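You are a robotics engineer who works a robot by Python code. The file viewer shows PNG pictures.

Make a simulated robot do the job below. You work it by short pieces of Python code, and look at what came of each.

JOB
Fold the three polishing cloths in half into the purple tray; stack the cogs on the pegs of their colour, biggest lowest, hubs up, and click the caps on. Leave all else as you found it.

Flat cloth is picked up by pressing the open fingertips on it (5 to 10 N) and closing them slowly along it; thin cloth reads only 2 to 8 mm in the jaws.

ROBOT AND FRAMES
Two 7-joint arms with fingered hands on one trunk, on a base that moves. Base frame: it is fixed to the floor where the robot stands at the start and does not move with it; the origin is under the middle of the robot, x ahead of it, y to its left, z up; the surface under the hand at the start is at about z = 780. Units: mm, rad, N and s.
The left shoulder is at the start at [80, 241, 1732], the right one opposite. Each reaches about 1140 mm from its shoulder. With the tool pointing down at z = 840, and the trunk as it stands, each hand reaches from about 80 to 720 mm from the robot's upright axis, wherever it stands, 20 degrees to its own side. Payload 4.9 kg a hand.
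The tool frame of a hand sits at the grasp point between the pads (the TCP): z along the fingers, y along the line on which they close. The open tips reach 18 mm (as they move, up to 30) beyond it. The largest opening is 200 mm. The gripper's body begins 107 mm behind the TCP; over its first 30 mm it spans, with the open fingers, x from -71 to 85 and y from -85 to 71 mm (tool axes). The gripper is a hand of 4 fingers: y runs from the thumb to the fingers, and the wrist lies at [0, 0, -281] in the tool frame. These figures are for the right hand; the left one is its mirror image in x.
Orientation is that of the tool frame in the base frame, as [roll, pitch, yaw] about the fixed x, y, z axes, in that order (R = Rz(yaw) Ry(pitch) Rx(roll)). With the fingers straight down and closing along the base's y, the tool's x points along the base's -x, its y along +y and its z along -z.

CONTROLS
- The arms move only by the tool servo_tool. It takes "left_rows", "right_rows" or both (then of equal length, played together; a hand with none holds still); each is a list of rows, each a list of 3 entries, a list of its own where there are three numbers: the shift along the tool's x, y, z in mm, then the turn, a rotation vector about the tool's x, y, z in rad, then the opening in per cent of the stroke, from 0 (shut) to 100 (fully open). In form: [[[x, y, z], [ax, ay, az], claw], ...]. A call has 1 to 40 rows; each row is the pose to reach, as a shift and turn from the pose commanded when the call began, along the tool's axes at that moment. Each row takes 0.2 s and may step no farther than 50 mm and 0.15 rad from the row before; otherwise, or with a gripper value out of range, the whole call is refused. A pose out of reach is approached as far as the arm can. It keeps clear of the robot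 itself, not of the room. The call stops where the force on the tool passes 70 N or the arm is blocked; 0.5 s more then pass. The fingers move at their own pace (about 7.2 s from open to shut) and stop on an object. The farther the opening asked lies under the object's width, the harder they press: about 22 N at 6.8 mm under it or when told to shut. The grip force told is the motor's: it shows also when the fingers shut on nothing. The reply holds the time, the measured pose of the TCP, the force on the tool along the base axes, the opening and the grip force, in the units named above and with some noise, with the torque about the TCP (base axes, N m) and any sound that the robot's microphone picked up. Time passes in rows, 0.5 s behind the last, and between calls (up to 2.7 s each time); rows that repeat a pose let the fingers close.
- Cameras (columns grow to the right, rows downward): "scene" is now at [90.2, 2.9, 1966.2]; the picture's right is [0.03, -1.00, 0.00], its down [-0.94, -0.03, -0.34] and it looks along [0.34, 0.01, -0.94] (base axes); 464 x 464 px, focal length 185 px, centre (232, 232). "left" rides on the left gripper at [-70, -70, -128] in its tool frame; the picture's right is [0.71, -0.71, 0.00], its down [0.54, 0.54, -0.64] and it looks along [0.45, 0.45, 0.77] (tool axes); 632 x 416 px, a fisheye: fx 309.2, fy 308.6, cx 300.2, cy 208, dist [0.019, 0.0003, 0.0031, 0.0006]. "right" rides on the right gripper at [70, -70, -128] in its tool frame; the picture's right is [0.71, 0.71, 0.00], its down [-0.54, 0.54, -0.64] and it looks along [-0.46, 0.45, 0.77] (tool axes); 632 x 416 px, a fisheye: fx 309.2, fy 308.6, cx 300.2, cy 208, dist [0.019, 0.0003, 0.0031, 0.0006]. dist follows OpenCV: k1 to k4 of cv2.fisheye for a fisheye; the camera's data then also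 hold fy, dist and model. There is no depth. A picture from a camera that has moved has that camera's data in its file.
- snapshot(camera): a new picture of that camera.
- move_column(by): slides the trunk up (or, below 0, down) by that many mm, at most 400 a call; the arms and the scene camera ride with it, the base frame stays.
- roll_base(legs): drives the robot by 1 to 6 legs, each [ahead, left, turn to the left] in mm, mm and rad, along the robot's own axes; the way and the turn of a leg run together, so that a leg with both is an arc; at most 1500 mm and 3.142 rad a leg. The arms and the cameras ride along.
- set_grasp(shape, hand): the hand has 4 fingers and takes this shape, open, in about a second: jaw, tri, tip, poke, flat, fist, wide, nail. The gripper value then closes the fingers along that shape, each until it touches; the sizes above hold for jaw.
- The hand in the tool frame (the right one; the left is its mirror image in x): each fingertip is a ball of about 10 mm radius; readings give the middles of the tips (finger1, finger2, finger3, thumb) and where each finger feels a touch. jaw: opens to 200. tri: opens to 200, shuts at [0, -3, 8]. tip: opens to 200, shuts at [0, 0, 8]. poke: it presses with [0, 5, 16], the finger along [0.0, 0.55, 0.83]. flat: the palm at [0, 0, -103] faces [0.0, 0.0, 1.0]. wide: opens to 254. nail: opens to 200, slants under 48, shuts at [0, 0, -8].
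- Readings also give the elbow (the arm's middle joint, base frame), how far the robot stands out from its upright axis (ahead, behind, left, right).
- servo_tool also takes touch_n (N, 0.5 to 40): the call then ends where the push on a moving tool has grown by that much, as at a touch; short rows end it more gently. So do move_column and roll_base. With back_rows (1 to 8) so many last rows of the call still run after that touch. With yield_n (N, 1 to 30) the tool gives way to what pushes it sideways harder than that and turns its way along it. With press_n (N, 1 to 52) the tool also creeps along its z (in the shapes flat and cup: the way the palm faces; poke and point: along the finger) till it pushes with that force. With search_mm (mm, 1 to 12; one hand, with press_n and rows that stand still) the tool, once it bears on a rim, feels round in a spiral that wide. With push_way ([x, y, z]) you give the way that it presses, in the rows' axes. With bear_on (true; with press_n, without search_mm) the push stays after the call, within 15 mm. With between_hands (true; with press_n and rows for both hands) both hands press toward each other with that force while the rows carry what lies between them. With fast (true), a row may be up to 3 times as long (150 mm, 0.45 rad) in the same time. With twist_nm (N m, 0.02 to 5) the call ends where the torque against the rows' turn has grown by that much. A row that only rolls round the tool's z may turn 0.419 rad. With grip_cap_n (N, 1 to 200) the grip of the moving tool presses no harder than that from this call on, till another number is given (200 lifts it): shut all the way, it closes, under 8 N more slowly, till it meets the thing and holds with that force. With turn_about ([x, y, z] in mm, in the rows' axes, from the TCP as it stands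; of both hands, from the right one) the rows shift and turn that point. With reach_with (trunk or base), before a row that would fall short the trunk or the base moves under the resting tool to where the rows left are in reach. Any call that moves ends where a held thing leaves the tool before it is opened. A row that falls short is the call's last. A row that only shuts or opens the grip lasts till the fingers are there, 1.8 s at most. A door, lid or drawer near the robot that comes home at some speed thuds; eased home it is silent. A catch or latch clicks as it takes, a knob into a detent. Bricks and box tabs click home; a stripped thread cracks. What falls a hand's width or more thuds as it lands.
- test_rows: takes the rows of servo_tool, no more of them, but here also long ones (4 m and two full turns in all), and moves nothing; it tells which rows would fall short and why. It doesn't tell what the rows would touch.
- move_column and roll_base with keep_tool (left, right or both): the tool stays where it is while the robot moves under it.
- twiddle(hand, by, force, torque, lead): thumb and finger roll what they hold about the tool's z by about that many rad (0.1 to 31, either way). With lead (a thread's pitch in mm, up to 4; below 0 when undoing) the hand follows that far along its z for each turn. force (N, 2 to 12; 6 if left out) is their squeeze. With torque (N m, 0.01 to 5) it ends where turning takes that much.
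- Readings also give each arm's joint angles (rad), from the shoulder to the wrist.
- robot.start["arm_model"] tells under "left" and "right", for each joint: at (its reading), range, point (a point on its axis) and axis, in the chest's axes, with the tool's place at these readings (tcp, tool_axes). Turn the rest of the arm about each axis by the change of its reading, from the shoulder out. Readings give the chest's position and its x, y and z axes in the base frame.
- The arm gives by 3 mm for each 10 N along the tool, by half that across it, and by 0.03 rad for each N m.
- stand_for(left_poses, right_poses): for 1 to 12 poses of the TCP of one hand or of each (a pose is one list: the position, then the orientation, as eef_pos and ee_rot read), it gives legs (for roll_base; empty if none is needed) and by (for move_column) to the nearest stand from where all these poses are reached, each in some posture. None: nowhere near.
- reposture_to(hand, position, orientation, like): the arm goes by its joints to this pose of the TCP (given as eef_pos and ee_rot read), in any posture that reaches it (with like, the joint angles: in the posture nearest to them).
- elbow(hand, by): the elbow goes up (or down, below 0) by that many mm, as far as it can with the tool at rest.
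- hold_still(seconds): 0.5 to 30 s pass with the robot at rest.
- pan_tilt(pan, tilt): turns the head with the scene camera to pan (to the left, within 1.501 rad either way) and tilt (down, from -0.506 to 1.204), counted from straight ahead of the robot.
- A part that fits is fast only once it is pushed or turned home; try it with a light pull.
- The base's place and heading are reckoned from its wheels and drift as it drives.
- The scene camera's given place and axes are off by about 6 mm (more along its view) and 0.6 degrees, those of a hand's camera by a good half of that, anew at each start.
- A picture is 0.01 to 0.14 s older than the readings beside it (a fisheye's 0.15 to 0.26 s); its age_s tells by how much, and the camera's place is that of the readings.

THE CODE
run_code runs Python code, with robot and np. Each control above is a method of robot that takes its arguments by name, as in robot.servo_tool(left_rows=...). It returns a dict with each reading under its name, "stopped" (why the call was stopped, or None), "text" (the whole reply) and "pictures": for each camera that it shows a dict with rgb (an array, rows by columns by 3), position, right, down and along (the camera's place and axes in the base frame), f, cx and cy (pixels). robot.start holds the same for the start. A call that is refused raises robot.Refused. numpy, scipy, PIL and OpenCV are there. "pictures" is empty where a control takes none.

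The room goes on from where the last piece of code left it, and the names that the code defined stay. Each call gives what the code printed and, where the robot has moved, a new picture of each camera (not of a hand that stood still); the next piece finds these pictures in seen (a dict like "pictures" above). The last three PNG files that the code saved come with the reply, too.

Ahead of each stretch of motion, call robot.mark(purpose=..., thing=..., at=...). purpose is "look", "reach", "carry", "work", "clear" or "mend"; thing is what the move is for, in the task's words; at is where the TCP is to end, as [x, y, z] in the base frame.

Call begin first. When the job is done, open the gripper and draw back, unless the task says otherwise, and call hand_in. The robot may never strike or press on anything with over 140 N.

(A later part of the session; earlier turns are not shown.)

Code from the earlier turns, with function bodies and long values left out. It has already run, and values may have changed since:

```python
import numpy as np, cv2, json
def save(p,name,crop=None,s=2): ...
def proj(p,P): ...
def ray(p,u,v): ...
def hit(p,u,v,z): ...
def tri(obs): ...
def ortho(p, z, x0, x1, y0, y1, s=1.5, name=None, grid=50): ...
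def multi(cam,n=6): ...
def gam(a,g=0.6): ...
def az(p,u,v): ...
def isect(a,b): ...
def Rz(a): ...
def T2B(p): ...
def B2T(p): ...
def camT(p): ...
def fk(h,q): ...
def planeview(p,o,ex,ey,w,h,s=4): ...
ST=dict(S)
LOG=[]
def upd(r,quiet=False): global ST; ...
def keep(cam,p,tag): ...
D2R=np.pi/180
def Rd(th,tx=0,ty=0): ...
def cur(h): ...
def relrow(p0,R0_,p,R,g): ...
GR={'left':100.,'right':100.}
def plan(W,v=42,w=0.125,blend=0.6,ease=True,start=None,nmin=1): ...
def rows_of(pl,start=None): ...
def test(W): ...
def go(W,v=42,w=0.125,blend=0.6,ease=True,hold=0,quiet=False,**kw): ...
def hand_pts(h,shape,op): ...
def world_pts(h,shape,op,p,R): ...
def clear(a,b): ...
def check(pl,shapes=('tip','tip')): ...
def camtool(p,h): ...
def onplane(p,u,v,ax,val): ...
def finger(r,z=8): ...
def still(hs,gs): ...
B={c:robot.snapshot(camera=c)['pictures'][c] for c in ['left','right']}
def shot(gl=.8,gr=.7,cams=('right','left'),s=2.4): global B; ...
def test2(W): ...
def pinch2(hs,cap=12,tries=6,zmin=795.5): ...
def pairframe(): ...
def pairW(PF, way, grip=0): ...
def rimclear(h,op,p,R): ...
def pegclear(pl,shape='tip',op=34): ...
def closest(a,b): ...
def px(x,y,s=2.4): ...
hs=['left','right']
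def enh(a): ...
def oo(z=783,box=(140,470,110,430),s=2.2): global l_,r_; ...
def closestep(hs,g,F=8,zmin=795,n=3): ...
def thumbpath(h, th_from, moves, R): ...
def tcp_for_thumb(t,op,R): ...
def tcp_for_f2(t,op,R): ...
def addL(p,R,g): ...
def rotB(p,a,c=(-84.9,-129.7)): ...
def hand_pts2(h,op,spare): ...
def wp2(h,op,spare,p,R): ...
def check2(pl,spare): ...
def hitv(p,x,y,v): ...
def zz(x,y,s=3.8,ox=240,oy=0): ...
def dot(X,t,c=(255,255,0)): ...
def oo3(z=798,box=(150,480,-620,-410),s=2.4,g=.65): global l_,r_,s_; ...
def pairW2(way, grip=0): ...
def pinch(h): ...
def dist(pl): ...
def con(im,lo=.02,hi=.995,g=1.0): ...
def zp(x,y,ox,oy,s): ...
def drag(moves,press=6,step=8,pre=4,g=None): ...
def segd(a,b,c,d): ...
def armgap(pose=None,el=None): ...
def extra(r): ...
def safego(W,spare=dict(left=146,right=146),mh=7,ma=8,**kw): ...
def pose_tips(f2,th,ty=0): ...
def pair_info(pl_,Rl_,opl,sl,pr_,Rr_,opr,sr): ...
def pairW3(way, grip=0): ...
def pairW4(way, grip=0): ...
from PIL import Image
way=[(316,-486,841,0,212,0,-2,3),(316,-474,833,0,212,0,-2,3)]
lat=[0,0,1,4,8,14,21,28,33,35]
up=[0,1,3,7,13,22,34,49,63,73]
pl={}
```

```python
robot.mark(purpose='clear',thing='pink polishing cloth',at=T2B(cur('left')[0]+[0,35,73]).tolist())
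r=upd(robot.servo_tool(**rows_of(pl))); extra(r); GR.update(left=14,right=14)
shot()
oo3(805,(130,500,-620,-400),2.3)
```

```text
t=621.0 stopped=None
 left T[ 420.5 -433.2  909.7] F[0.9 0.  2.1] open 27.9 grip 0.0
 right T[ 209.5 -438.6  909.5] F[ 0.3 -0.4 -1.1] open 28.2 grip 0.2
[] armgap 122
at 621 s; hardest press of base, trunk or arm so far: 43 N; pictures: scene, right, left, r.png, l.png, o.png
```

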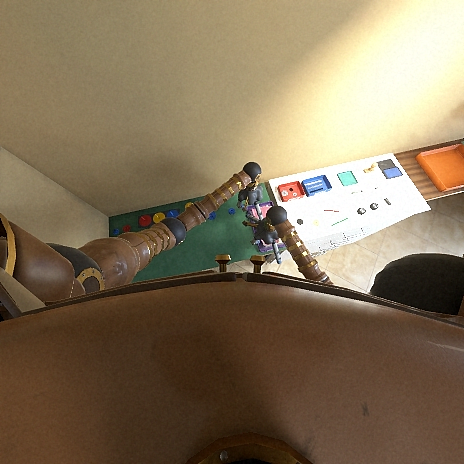

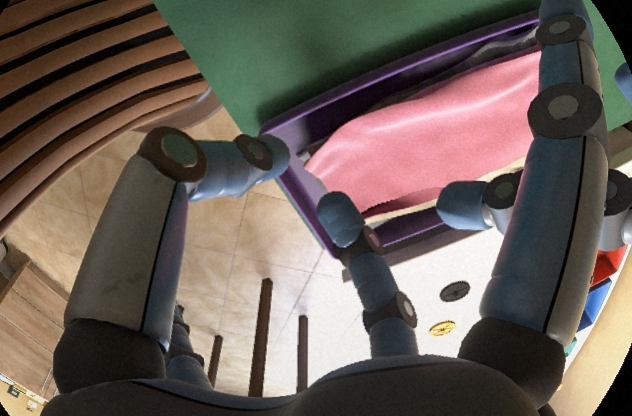

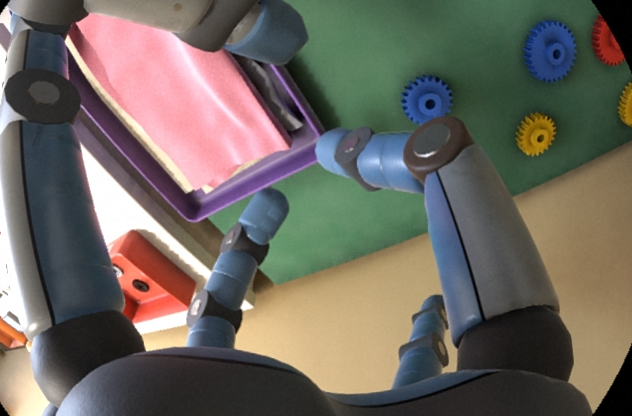

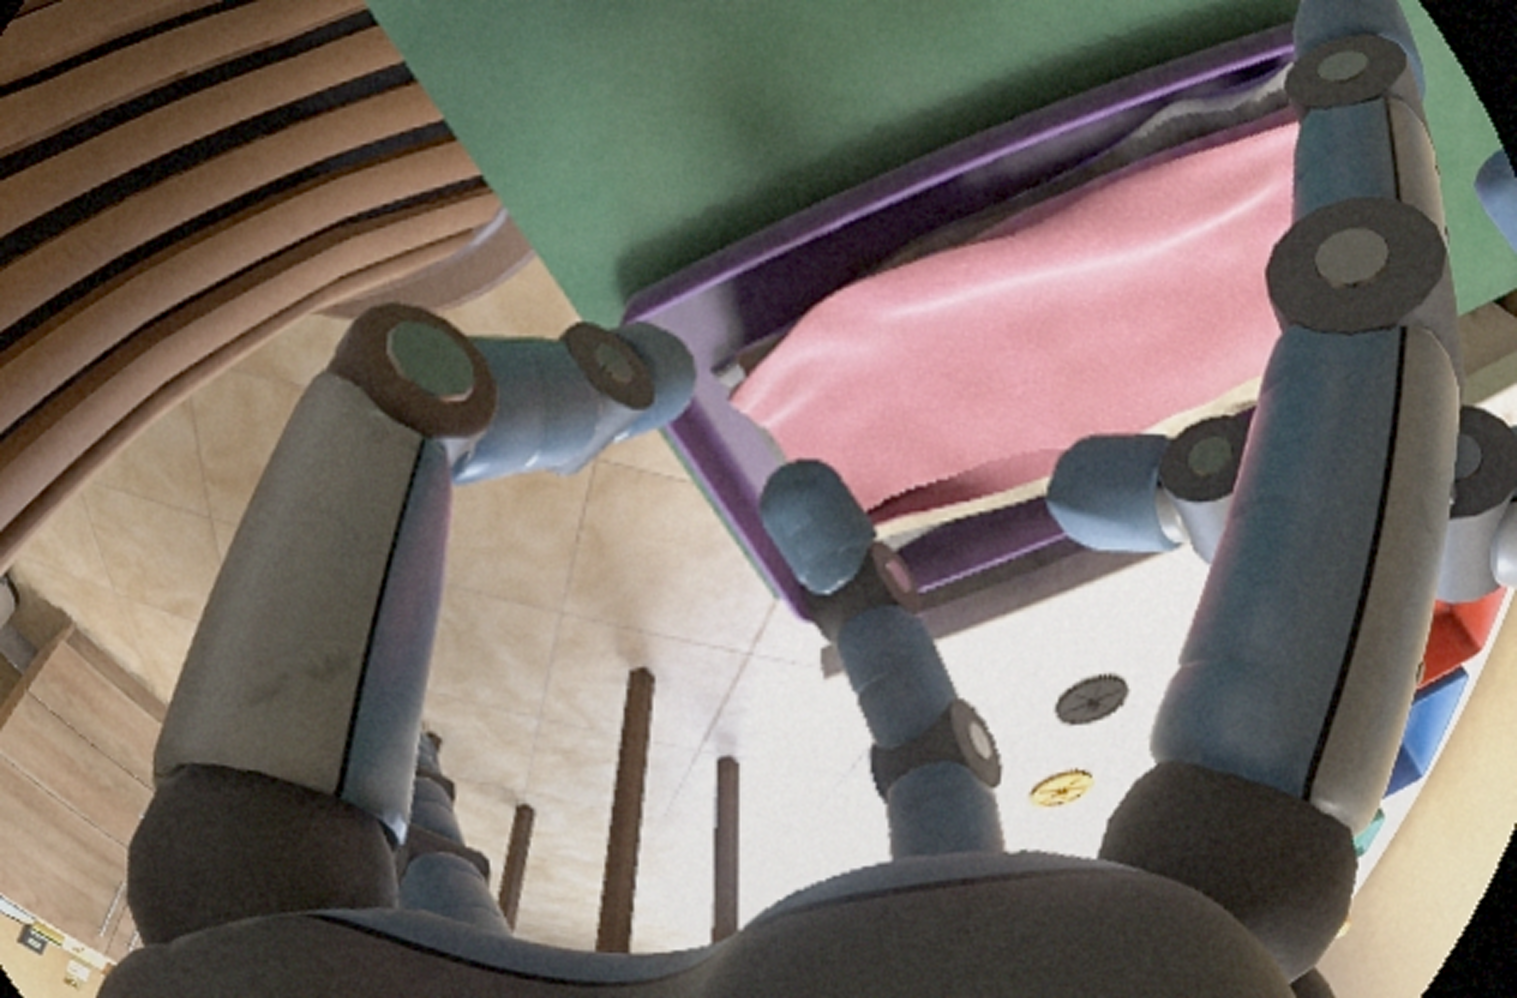

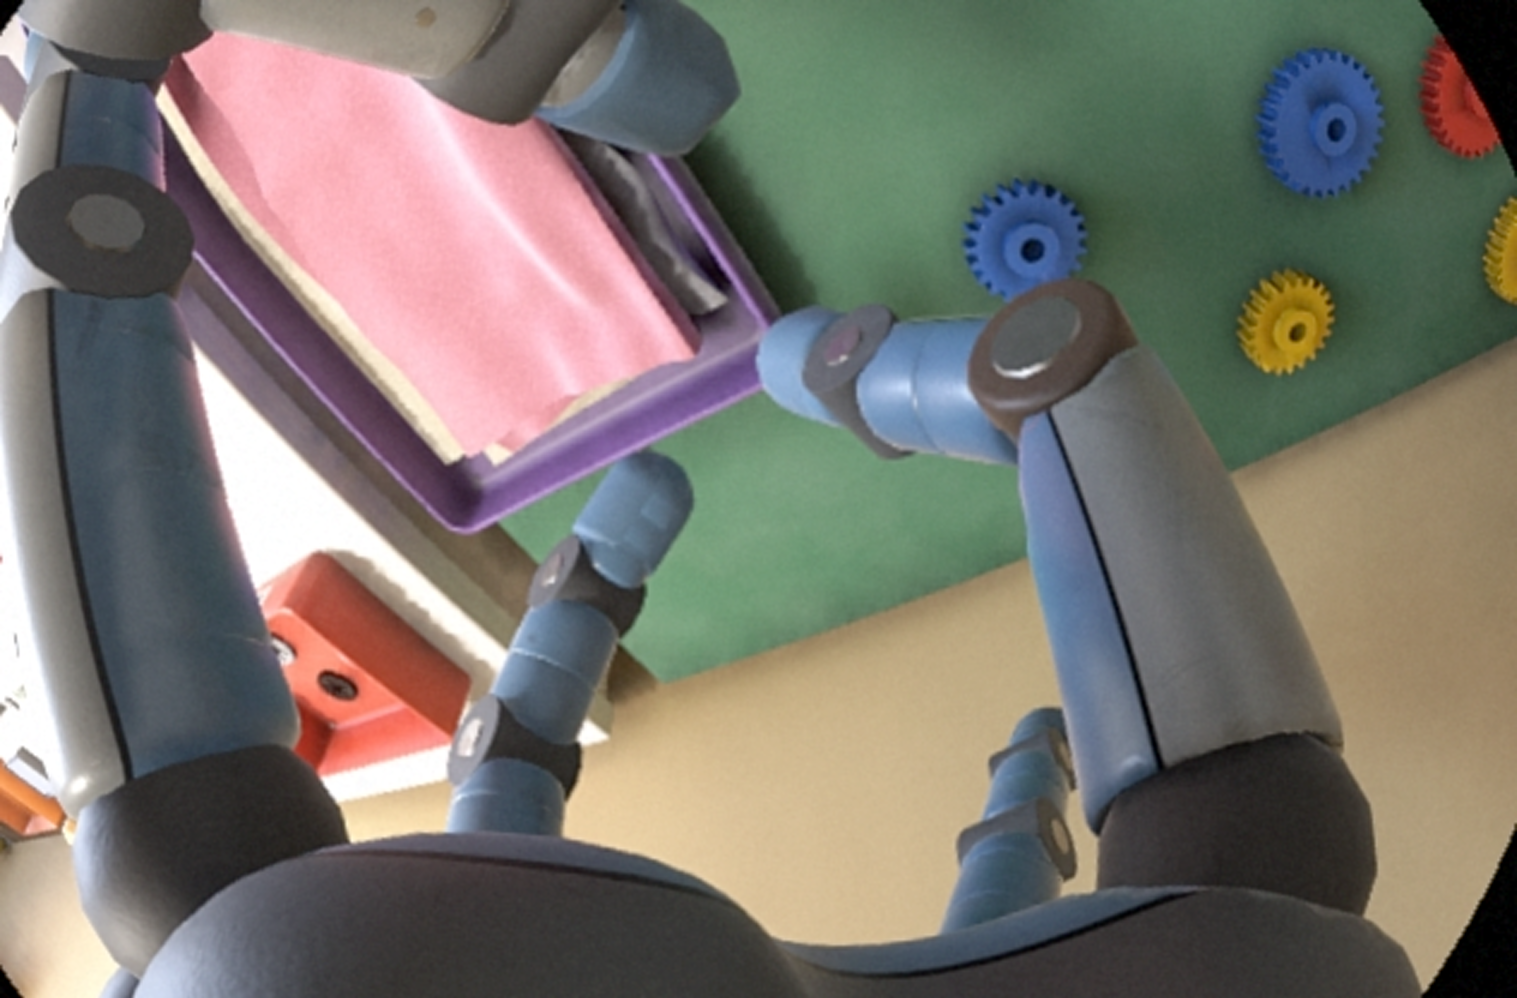

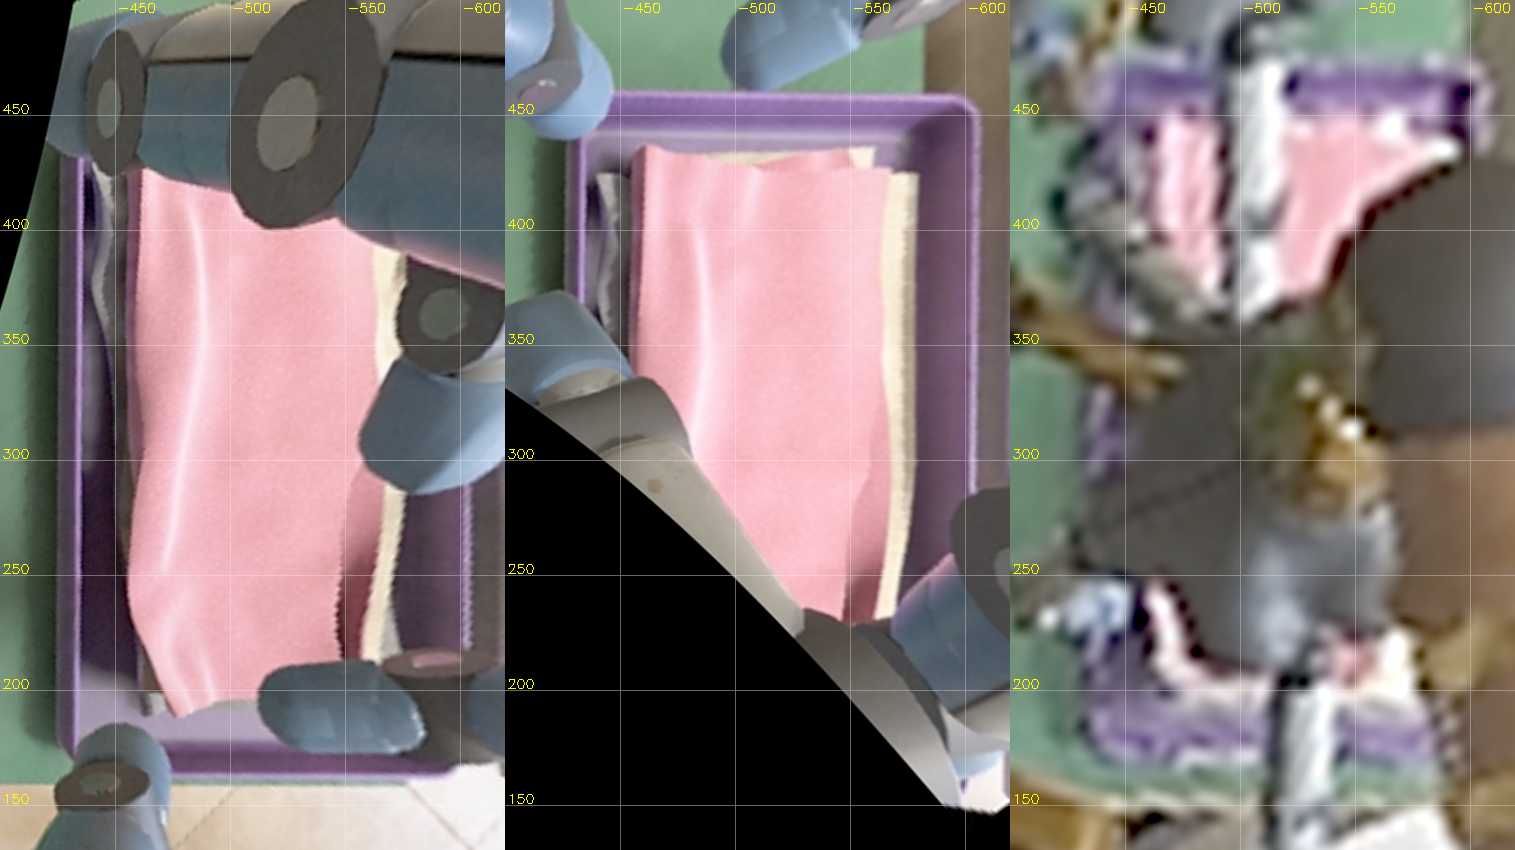

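```python
for r in (10,19,24,27,31,34,39,44,50,54,60,110): print(r,np.array(finger(r)).round(1).tolist())
RR=cur('right')[1]
W={'left':[((445,-438,920),Rd(-167,0,0),14),((455,-390,930),Rd(-162),14),((455,-215,935),Rd(-135),14)],
   'right':[((150,-445,935),RR,14),((110,-470,960),RR,14),((100,-490,985),RR,14)]}
pl=plan(W); print(check2(pl,dict(left=146,right=146))); check(pl); print([armgap({h:pl[h][i] for h in pl}) for i in range(len(pl['left']))])
print(robot.test_rows(**rows_of(pl))['text'][:300])
```

```text
10 [[57.0, -112.0], [66.0, -47.0], [28.0, -14.0], [10.0, 8.0]]
19 [[57.0, -112.0], [69.5, -47.8], [35.3, -14.7], [19.0, 8.0]]
24 [[57.0, -112.0], [71.5, -48.2], [39.4, -15.1], [24.0, 8.0]]
27 [[57.0, -112.0], [72.6, -48.5], [41.8, -15.3], [27.0, 8.0]]
31 [[57.0, -112.0], [74.2, -48.8], [45.1, -15.6], [31.0, 8.0]]
34 [[57.0, -112.0], [75.4, -49.1], [47.5, -15.8], [34.0, 8.0]]
39 [[57.0, -112.0], [77.3, -49.5], [51.6, -16.2], [39.0, 8.0]]
44 [[57.0, -112.0], [78.7, -50.3], [55.6, -16.6], [44.0, 8.0]]
50 [[57.0, -112.0], [80.3, -51.3], [60.5, -17.1], [50.0, 8.0]]
54 [[57.0, -112.0], [81.4, -51.9], [63.7, -17.4], [54.0, 8.0]]
60 [[57.0, -112.0], [83.0, -52.9], [68.6, -17.9], [60.0, 8.0]]
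110 [[57.0, -112.0], [96.5, -61.0], [109.0, -22.0], [110.0, 8.0]]
[27, 34, 37, 56, 75, 99, 126, 151, 162]
rows 9 min hands/far wall/left wall/table [ 27.  28. 520. 112.] [0 3 8 0]
[142, 178, 222, 258, 282, 304, 327, 346, 354]
every row is in reach
left fingertips at the last pose, as now bent (base frame): [[427.0, -207.0, 948.0], [518.0, -90.0, 927.0], [565.0, 46.0, 946.0], [476.0, -67.0, 927.0]]
right fingertips at the last pose, as now bent (base frame): [[357.0, -364.0, 1001.0], [246.0, -461.0, 976.0], [110.0, -520.0
at 621 s; hardest press of base, trunk or arm so far: 43 N; pictures: scene
```

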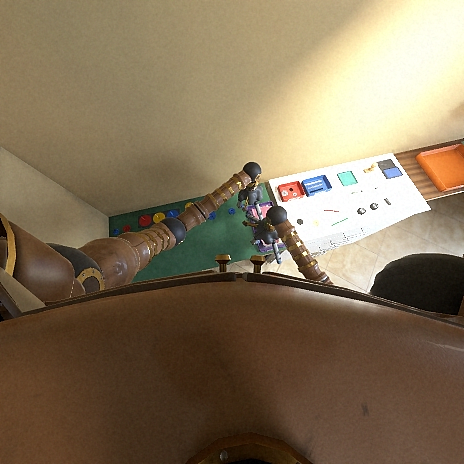

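```python
robot.mark(purpose='reach',thing='big blue cog',at=T2B(np.array([466,-208,802.])).tolist())
W['left'][-1]=((462,-210,925),Rd(-135),14)
W['right'][-1]=((105,-480,975),RR,14)
r=safego(W,mh=10,ma=15)
if r is not None:
    r=upd(robot.set_grasp(shape='jaw',hand='left')); print(r['text'])
    GR['left']=100
    shot(); keep('left',camT(B['left']),'overBB')
    oo3(805,(130,500,-620,-400),2.3)
```

```text
rows 9 hands 27 arms 142 []
t=623.1 stopped=None
 left T[ 461.2 -210.1  925.4] F[ 0.3 -0.3  1.1] open 27.9 grip 0.1
 right T[ 104.9 -480.   975.2] F[ 1.7 -0.3 -1.7] open 28.2 grip 0.0
[] armgap 340
t=624.0 stopped=None
 left T[ 461.4 -209.9  925.6] F[-0.3 -0.2  1. ] open 189.0 grip 0.1
 right T[ 105.  -479.9  975.1] F[ 1.6 -0.3 -1.8] open 28.2 grip 0.2
time_s: 624.0
left_eef_pos: [501.8, -71.7, 925.6]
left_ee_rot: [3.138, -0.005, 1.07]
left_ft_force: [-0.2, -0.3, 1.0]
left_ft_torque: [0.1, -0.03, -0.01]
left_opening: 189.0
left_gripper_force: 0.1
left_shape: jaw
left_fingertips: [[-111.6, -1.1, 8.5], [-0.8, 107.8, 9.2], [109.9, 0.0, 8.5], [-0.1, -108.2, 8.3]]
left_joint angles: [0.651, 0.124, -0.929, 1.712, 0.098, -1.778, -0.201]
left_elbow: [103.0, 46.0, 1160.0]
right_eef_pos: [235.7, -431.0, 975.1]
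right_ee_rot: [-3.093, -0.014, 0.569]
right_ft_force: [1.6, 0.2, -1.8]
right_ft_torque: [-0.04, 0.44, -0.13]
right_opening: 28.2
right_gripper_force: 0.2
right_shape: tip
right_fingertips: [[145.9, -0.2, -12.2], [0.1, 24.3, 7.7], [-145.8, 0.2, -12.9], [0.0, -23.6, 7.7]]
right_joint angles: [-0.925, -0.653, 0.476, 2.351, 0.333, -1.73, 1.593]
right_elbow: [-114.0, -662.0, 1223.0]
trunk travel left (down, up): [-618.0, 222.0]
robot x, y, heading: [-57.0, -215.6, -0.001]
stands out: [670.0, 300.0, 350.0, 530.0]
chest position: [-58.6, -217.3, 1600.5]
chest axes: [[1.0, -0.0041, -0.002], [0.0041, 1.0, 0.0007], [0.002, -0.0007, 1.0]]
head pan, tilt: [0.031, 1.22]
hardest press of base, trunk or arm so far: 43 N
at 624 s; hardest press of base, trunk or arm so far: 43 N; pictures: scene, right, left, r.png, l.png, o.png
```

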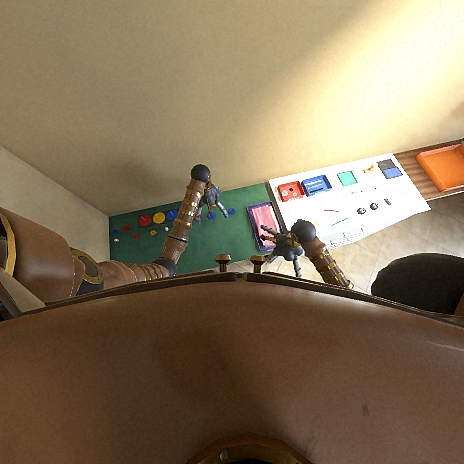

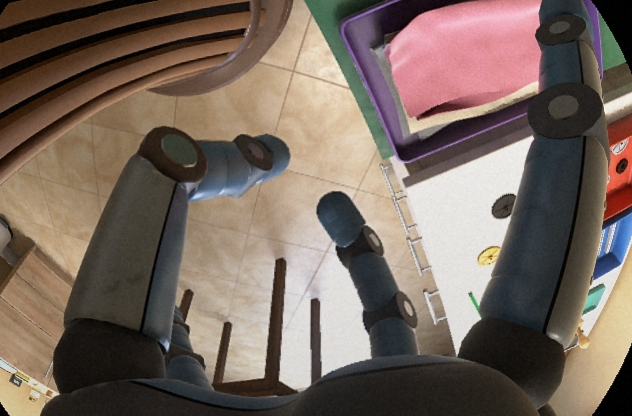

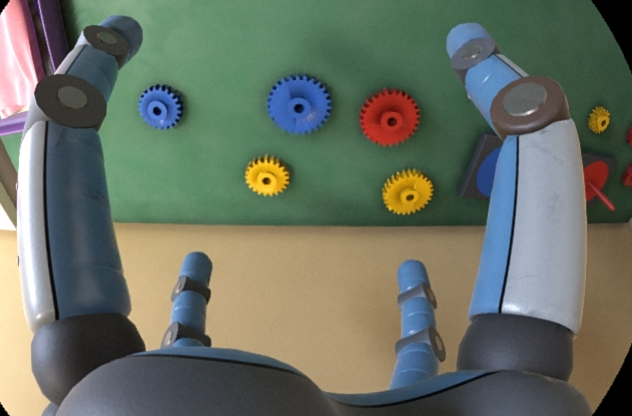

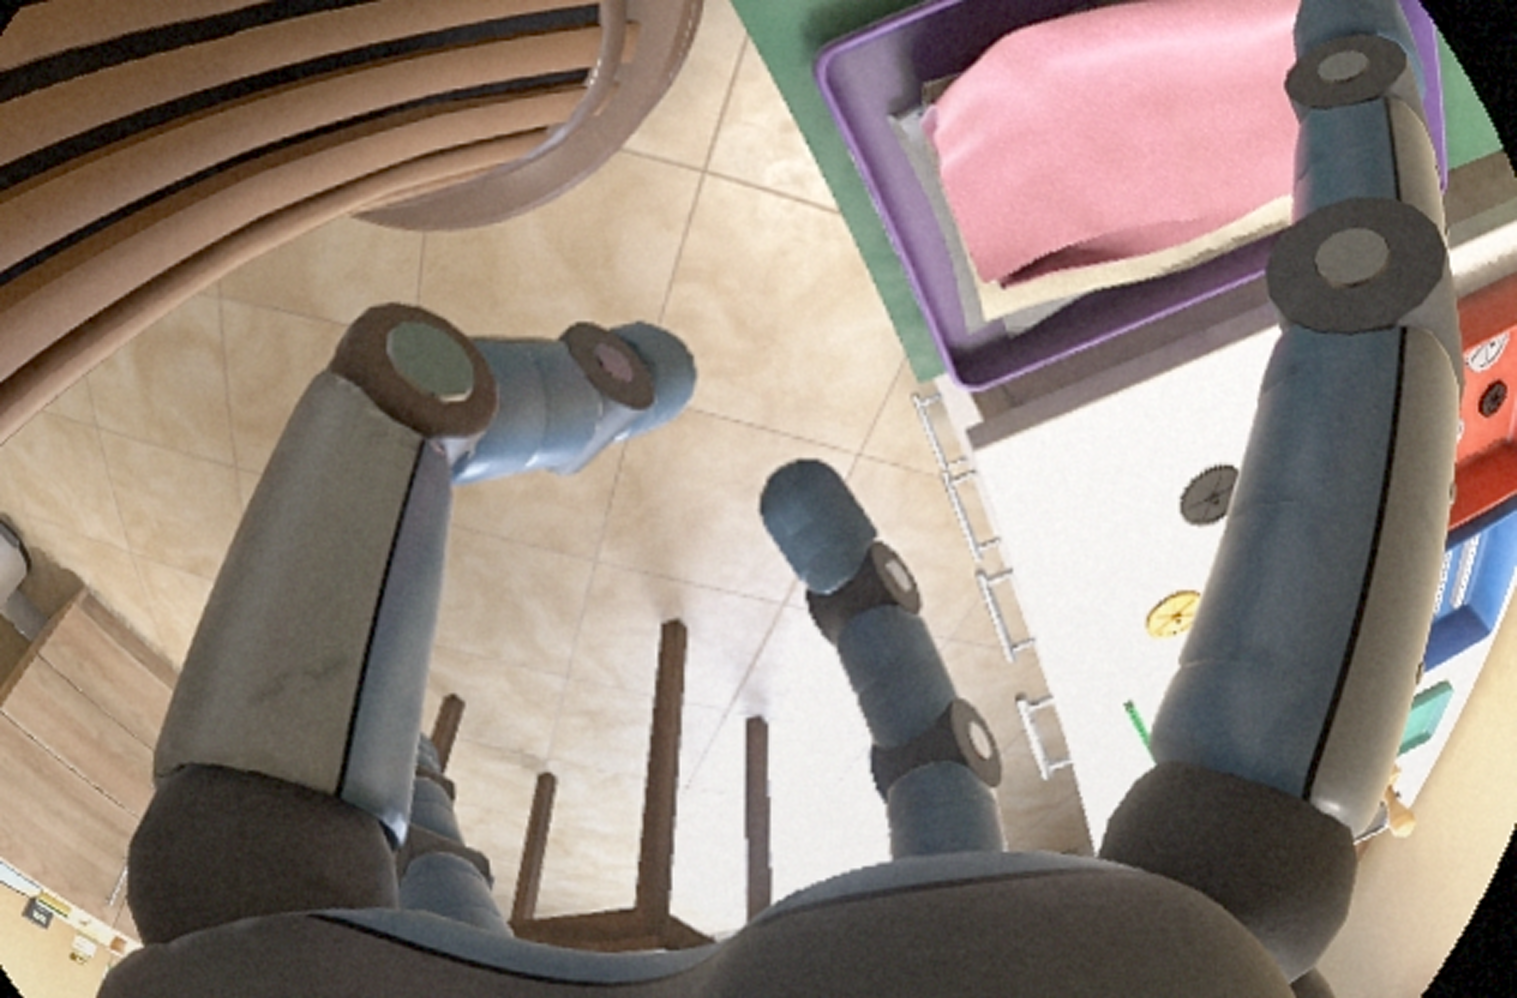

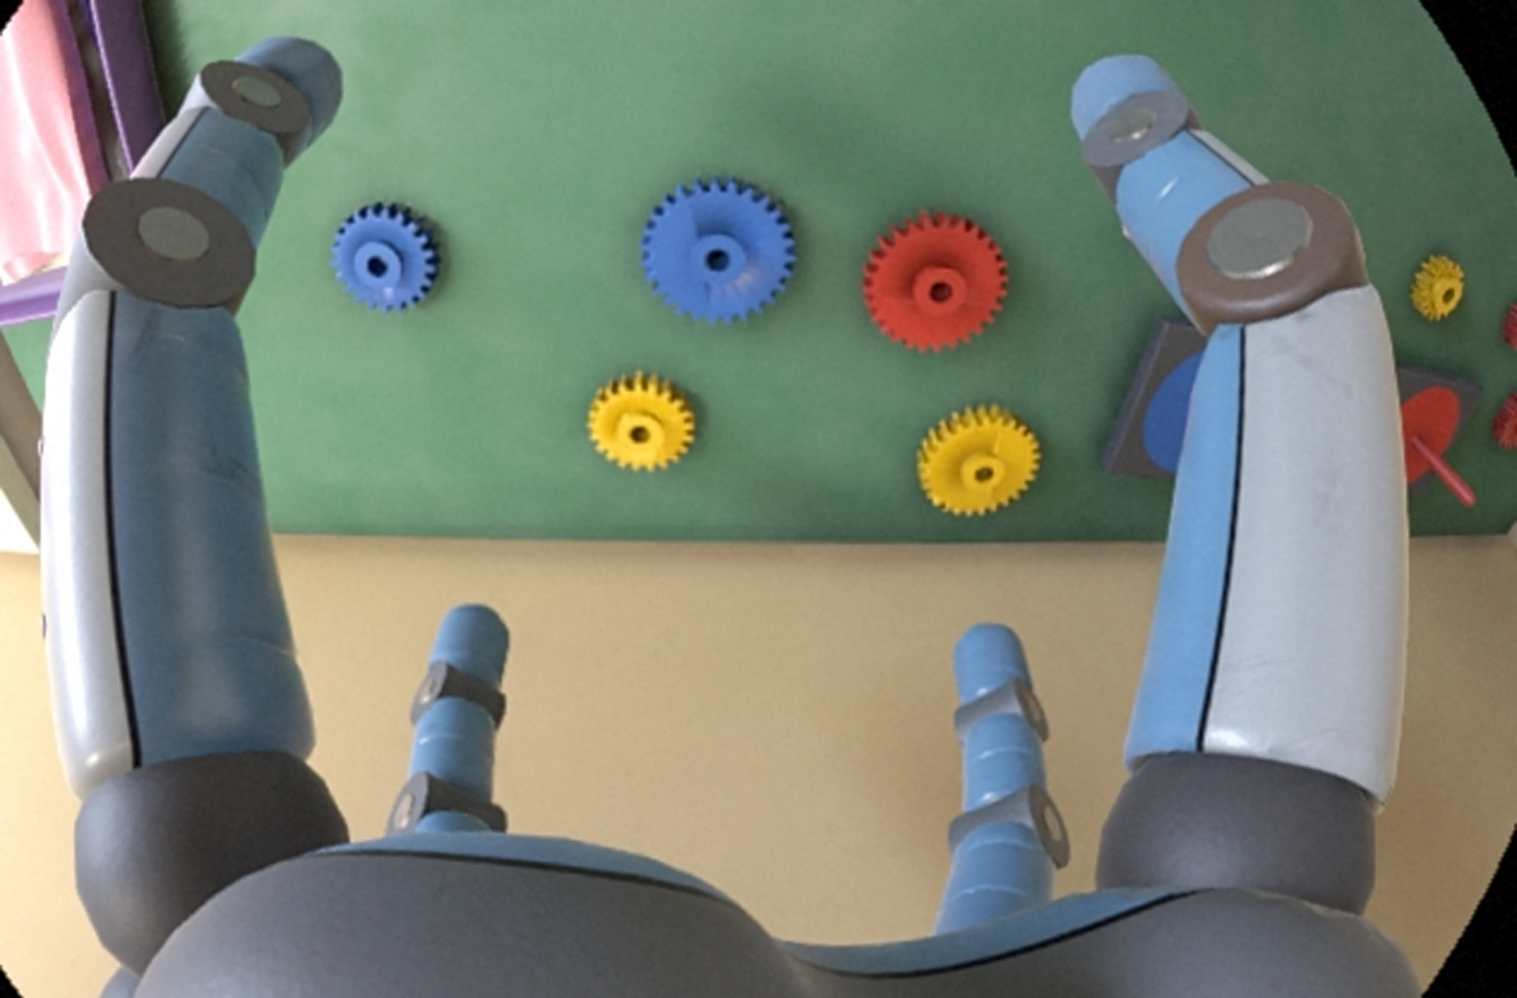

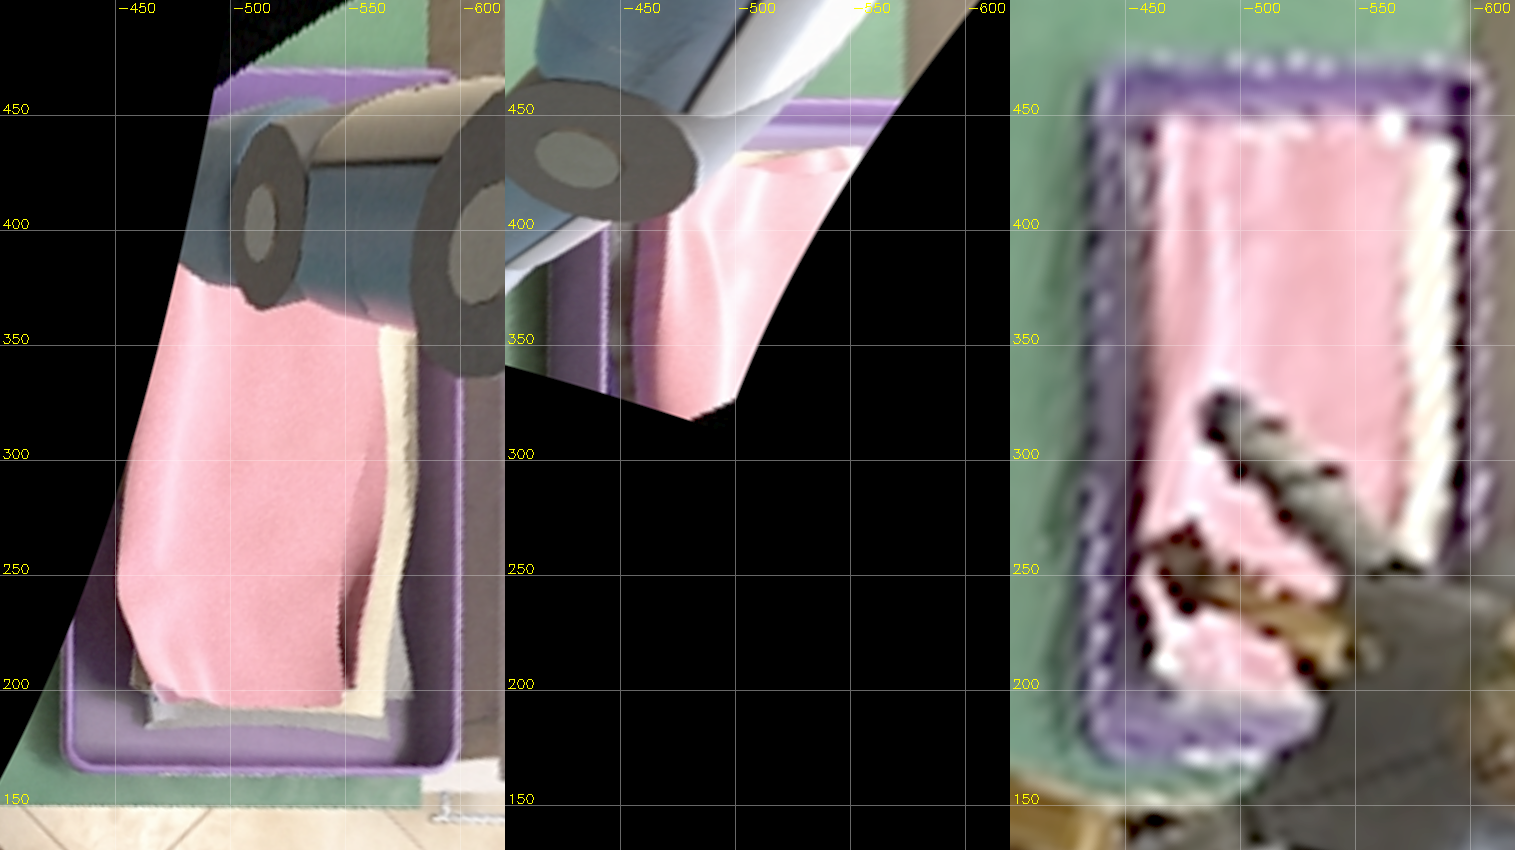

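```python
r8=camT(multi('right',10)); keep('right',r8,'trayfinal')
save(gam(r8['rgb'],.9),'r.png',(355,5,485,150),8)
l8=camT(multi('left',8)); keep('left',l8,'overBB2')
ortho(l8,792,420,650,-380,-10,s=4,name='o.png',grid=20)
for k,e in enumerate(LOG): print(k,e['cam'],e['tag'],None if e['pos'] is None else B2T(e['pos']).round(),e['base'])
```

```text
0 left A0 [447. 219. 962.] [-0.9, -0.9, -0.003]
1 left A1 [325. 118. 963.] [-88.3, -130.3, 0.0]
2 right A0 [ 468. -166. 1015.] [-0.9, -0.9, -0.003]
3 right A1 [ 346. -268. 1015.] [-88.3, -130.3, 0.0]
4 left A2 [ 387. -292. 1015.] [-88.0, -129.9, 0.0]
5 right A2 [ 197. -289. 1015.] [-88.0, -129.9, 0.0]
6 left A3 [ 387. -296.  800.] [-88.0, -129.9, 0.0]
7 right A3 [ 199. -289.  800.] [-88.0, -129.9, 0.0]
8 right tray1 [ 221. -559.  966.] [-88.0, -129.9, 0.0]
9 left tray1 [ 407. -559.  965.] [-88.0, -129.9, 0.0]
10 left beige0 [294.  80. 809.] [-88.0, -129.9, 0.0]
11 right beige0 [ 291. -113.  811.] [-88.0, -129.9, 0.0]
12 right tray2 [ 218. -581.  965.] [-88.0, -129.9, 0.0]
13 left tray2 [ 410. -562.  965.] [-88.0, -129.9, 0.0]
14 left pink0 [209. 222. 906.] [-84.9, -129.7, 0.579]
15 right pink0 [333. -81. 904.] [-84.9, -129.7, 0.579]
16 left pink1 [202. 271. 812.] [-84.9, -129.7, 0.579]
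17 right pink1 [392. 262. 811.] [-84.9, -129.7, 0.579]
18 right pinkhover2 [392. 262. 811.] [-84.9, -129.7, 0.579]
19 left pinkhover2 [202. 271. 812.] [-84.9, -129.7, 0.579]
20 right pinkair [340.  54. 935.] [-84.9, -129.7, 0.579]
21 left pinkair [238. 212. 935.] [-84.9, -129.7, 0.579]
22 right pinkair2 [ 350. -222.  935.] [-84.0, -127.0, -0.006]
23 left pinkair2 [350. -34. 936.] [-84.0, -127.0, -0.006]
24 right traydrop [ 219. -484.  949.] [-84.0, -127.0, -0.008]
25 left traydrop [ 407. -490.  949.] [-84.0, -127.0, -0.008]
26 right pinkhang [ 212. -591.  967.] [-57.0, -215.6, -0.001]
27 left pinkhang [ 420. -585.  965.] [-57.0, -215.6, -0.001]
28 left overBB [ 461. -210.  926.] [-57.0, -215.6, -0.001]
29 right trayfinal [ 105. -480.  975.] [-57.0, -215.6, -0.001]
30 left overBB2 [ 461. -210.  926.] [-57.0, -215.6, -0.001]
at 624 s; hardest press of base, trunk or arm so far: 43 N; pictures: r.png, o.png
```

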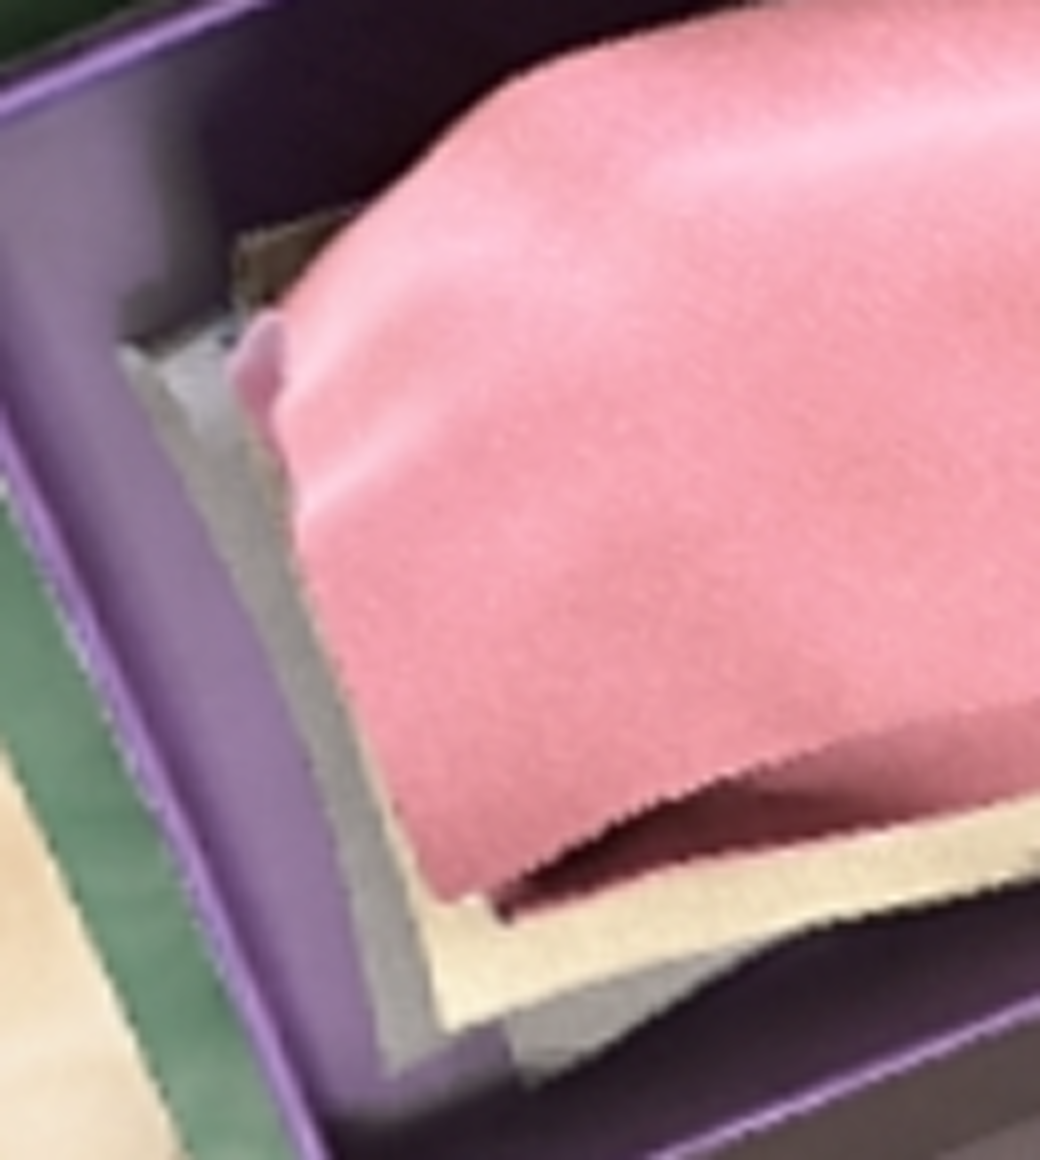

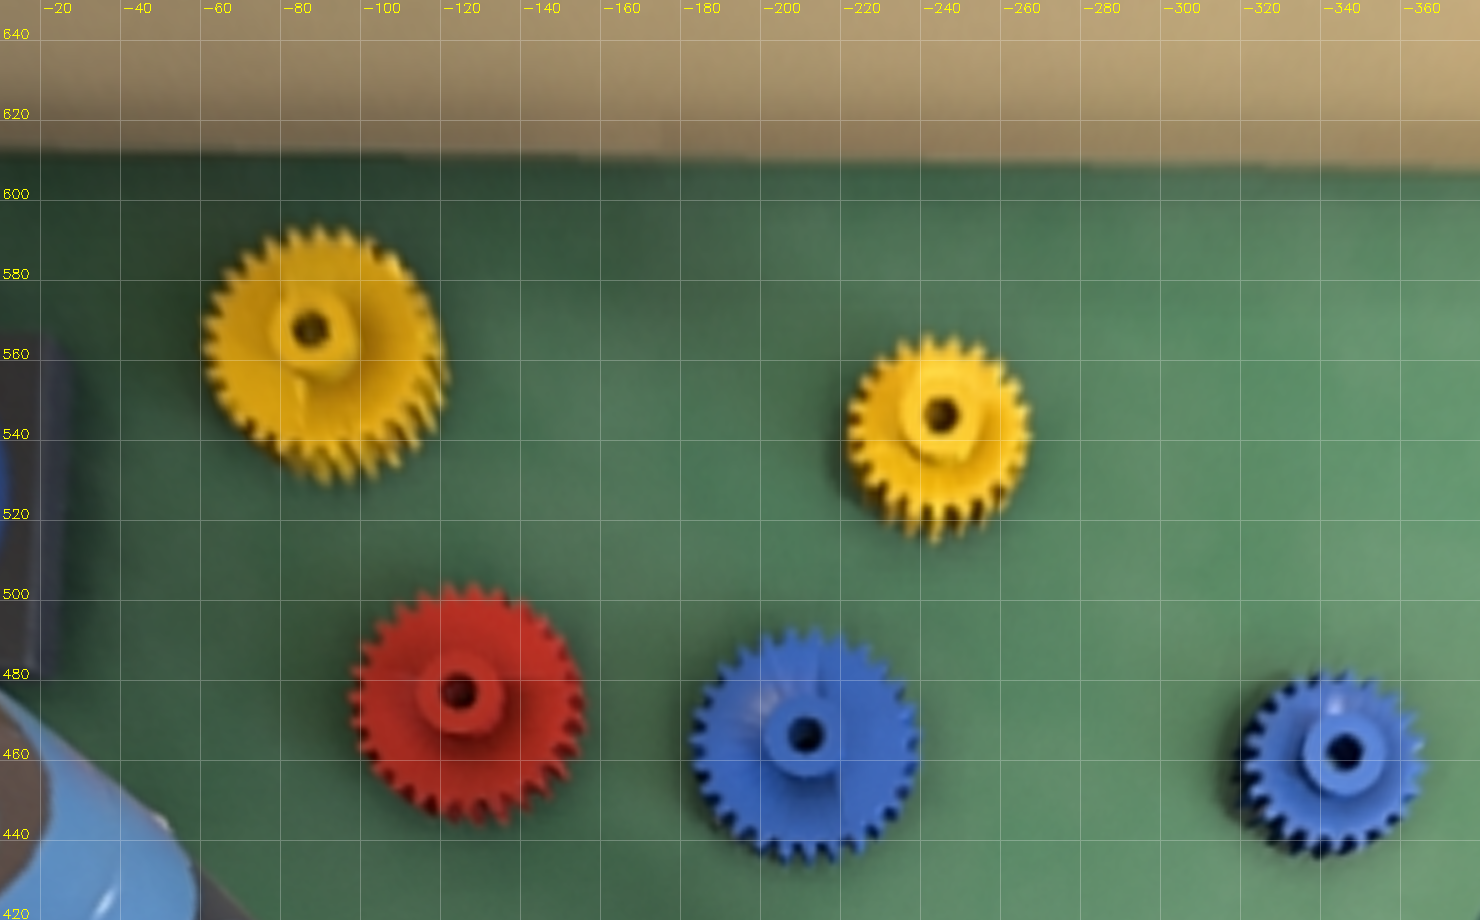

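```python
RC=Rd(-135)
robot.mark(purpose='reach',thing='big blue cog',at=T2B(np.array([468,-211,802.])).tolist())
r=go({'left':[((467,-211,826),RC,37)]},v=6.5); extra(r); print(ST['left_fingertips'])
l1=keep('left',camT(multi('left',6)),'BB826'); save(gam(l1['rgb'],.85),'l.png',None,2.4)
ortho(l1,797,420,520,-260,-160,s=8,name='o.png',grid=10)
```

```text
t=627.9 stopped=None
 left T[ 466.7 -210.8  826. ] F[-0.2 -0.6  0.9] open 73.4 grip 0.1
 right T[ 105.  -479.9  975.1] F[ 1.7 -0.3 -1.8] open 28.2 grip 0.0
[] armgap 343
[[-45.4, -0.2, 8.0], [-0.2, 47.1, 8.5], [46.9, 0.1, 8.2], [0.2, -47.4, 8.3]]
at 628 s; hardest press of base, trunk or arm so far: 43 N; pictures: scene, left, l.png, o.png
```

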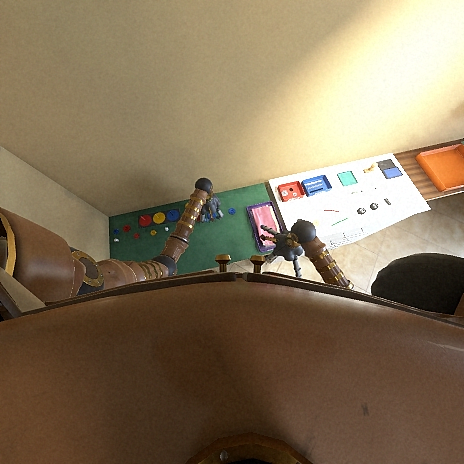

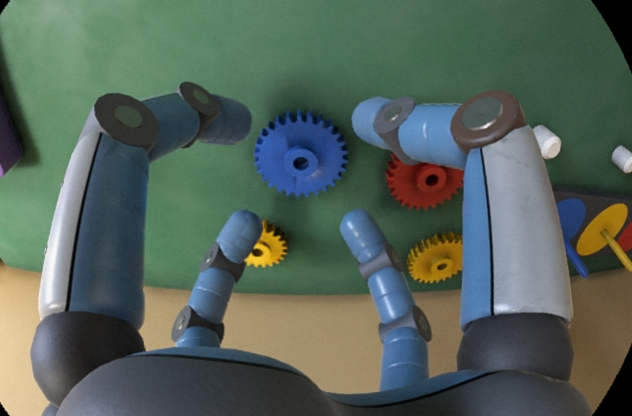

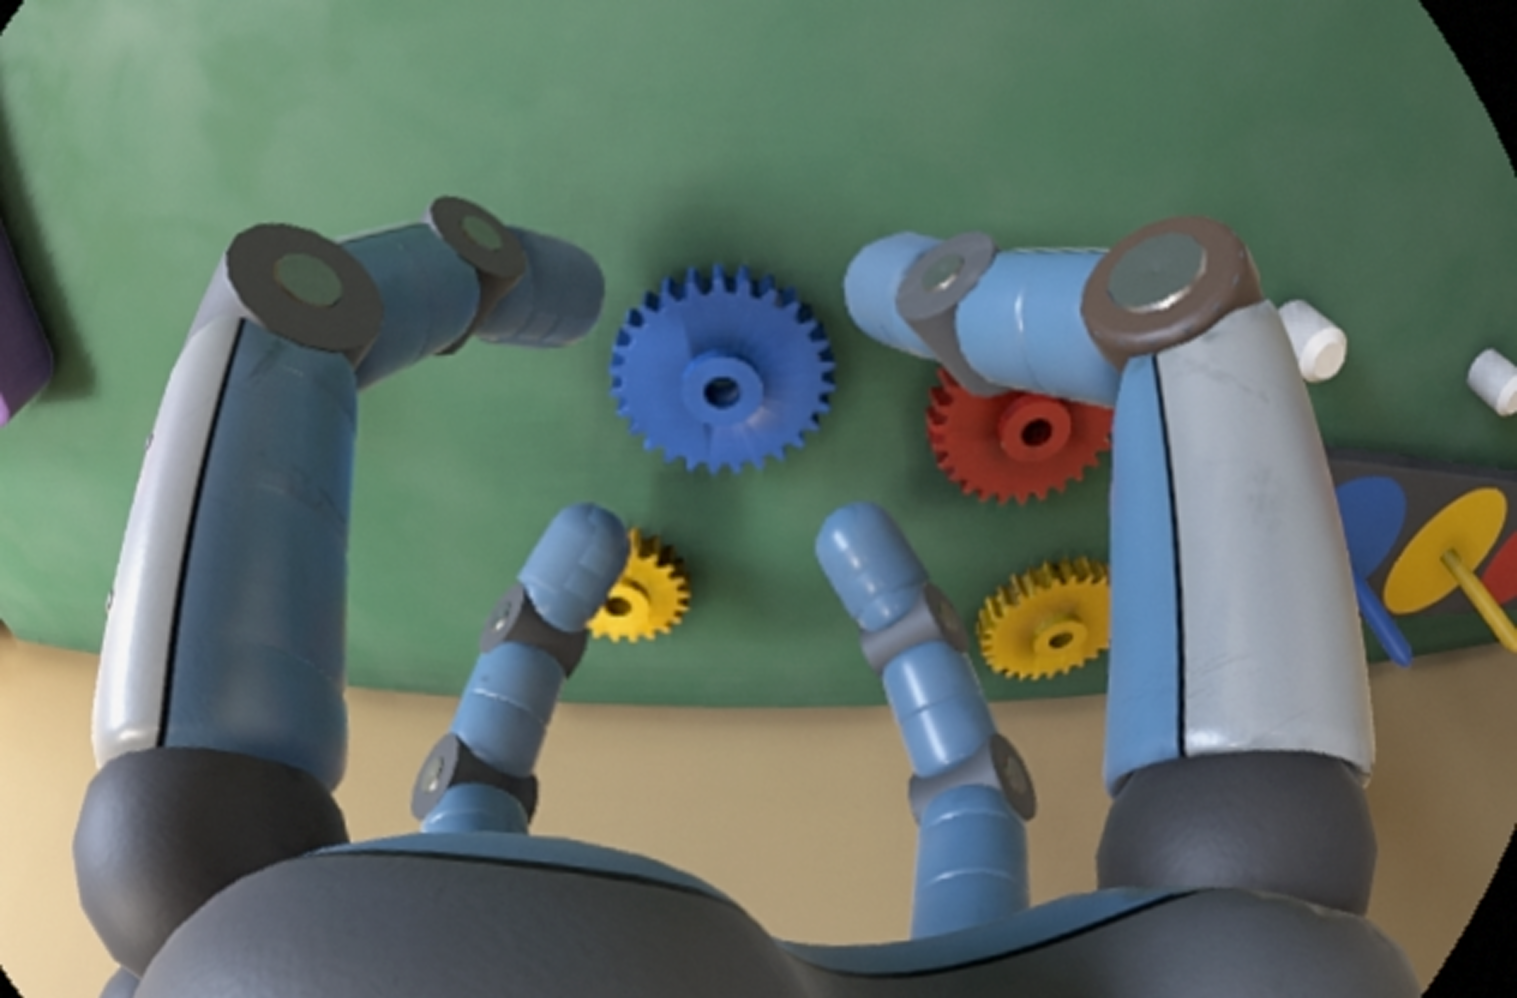

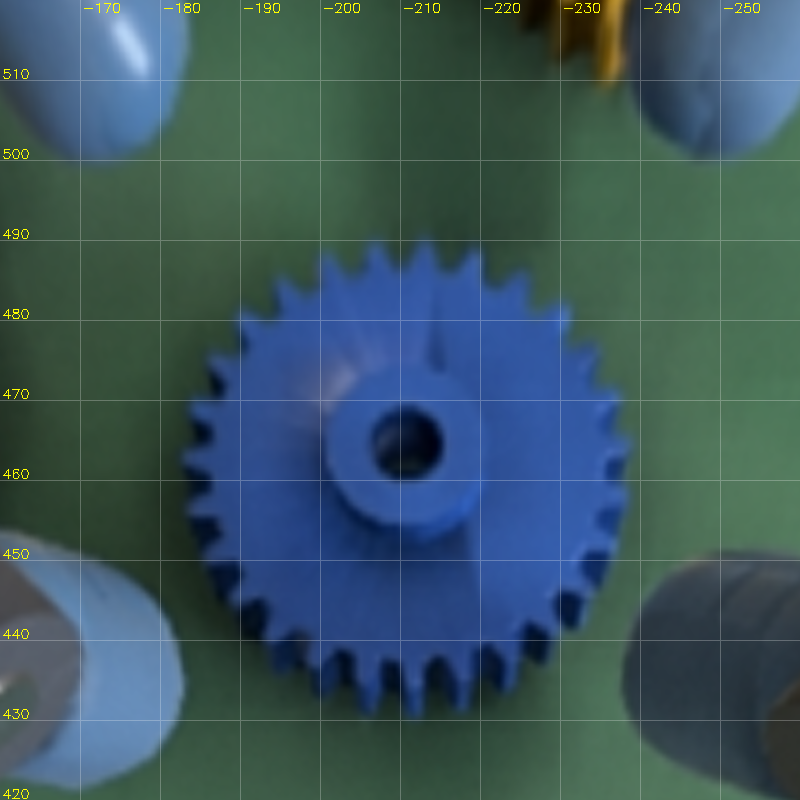

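```python
from scipy.optimize import least_squares
from scipy.ndimage import map_coordinates, gaussian_filter
def circfit(p,c,z,R0,sign=1,ang=(0,360),dr=1.8,it=3,ch=None,n=48):
    # edge of a circle in plane z; sign=+1: brighter outside
    im=p['rgb'].astype(float); im=im.max(2) if ch is None else im@np.array(ch,float)
    c=np.array(c[:2],float); R=R0
    for k in range(it):
        a=np.radians(np.linspace(*ang,n,endpoint=False)); rr=np.arange(R-dr,R+dr,.05)
        P=np.stack([c[0]+np.outer(np.cos(a),rr),c[1]+np.outer(np.sin(a),rr),np.full((n,len(rr)),z)],-1)
        uv=proj(p,P); I=map_coordinates(im,[uv[...,1],uv[...,0]],order=3)
        G=np.gradient(gaussian_filter(I,(0,3)),axis=1); G=G*sign if sign else abs(G); j=G.argmax(1); w=G.max(1); w=np.clip(w/np.median(w),0,1.3)
        E=c+np.c_[np.cos(a),np.sin(a)]*rr[j][:,None]
        s=least_squares(lambda x:w*(np.hypot(E[:,0]-x[0],E[:,1]-x[1])-x[2]),[*c,R],loss='soft_l1',f_scale=.2); c=s.x[:2]; R=s.x[2]
    return c,R,np.sqrt(np.mean(s.fun**2))
obs=[]
for p,c in((l8,(464.5,-211.5)),(l1,(464.7,-211))):
    c,R,e=circfit(p,c,797,4.5); print(c,R,e); obs.append((p,*proj(p,[*c,797])))
print(tri(obs))
def tipov(p,h='left',s=3,name='l.png',box=(170,70,440,280)):
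    q=camtool(B_raw,h) if False else None
    pT,R=cur(h); im=cv2.resize(gam(p['rgb'],.8),None,fx=s,fy=s,interpolation=cv2.INTER_CUBIC)
    for t in ST[h+'_fingertips']:
        c=pT+R@np.array(t); d=c-p['position']; L=np.linalg.norm(d); d/=L; e1=np.cross(d,[1,0,0]); e1/=np.linalg.norm(e1); e2=np.cross(d,e1)
        for a in np.arange(0,360,12)*D2R:
            uv=(proj(p,c+10*(e1*np.cos(a)+e2*np.sin(a)))+.5)*s-.5; cv2.circle(im,tuple(int(round(x)) for x in uv),1,(255,255,0),-1)
    Image.fromarray(im[box[1]*s:box[3]*s,box[0]*s:box[2]*s]).save(name)
tipov(l1,s=6)
```

```text
[ 464.36098812 -211.28219297] 4.380463606993383 0.11259818595845697
[ 464.48222258 -210.79375812] 4.549193761331173 0.11420363889787345
(array([ 464.04279716, -211.02924777,  797.70803322]), [0.22811187075451153, 0.2281118707544914])
at 628 s; hardest press of base, trunk or arm so far: 43 N; pictures: l.png
```

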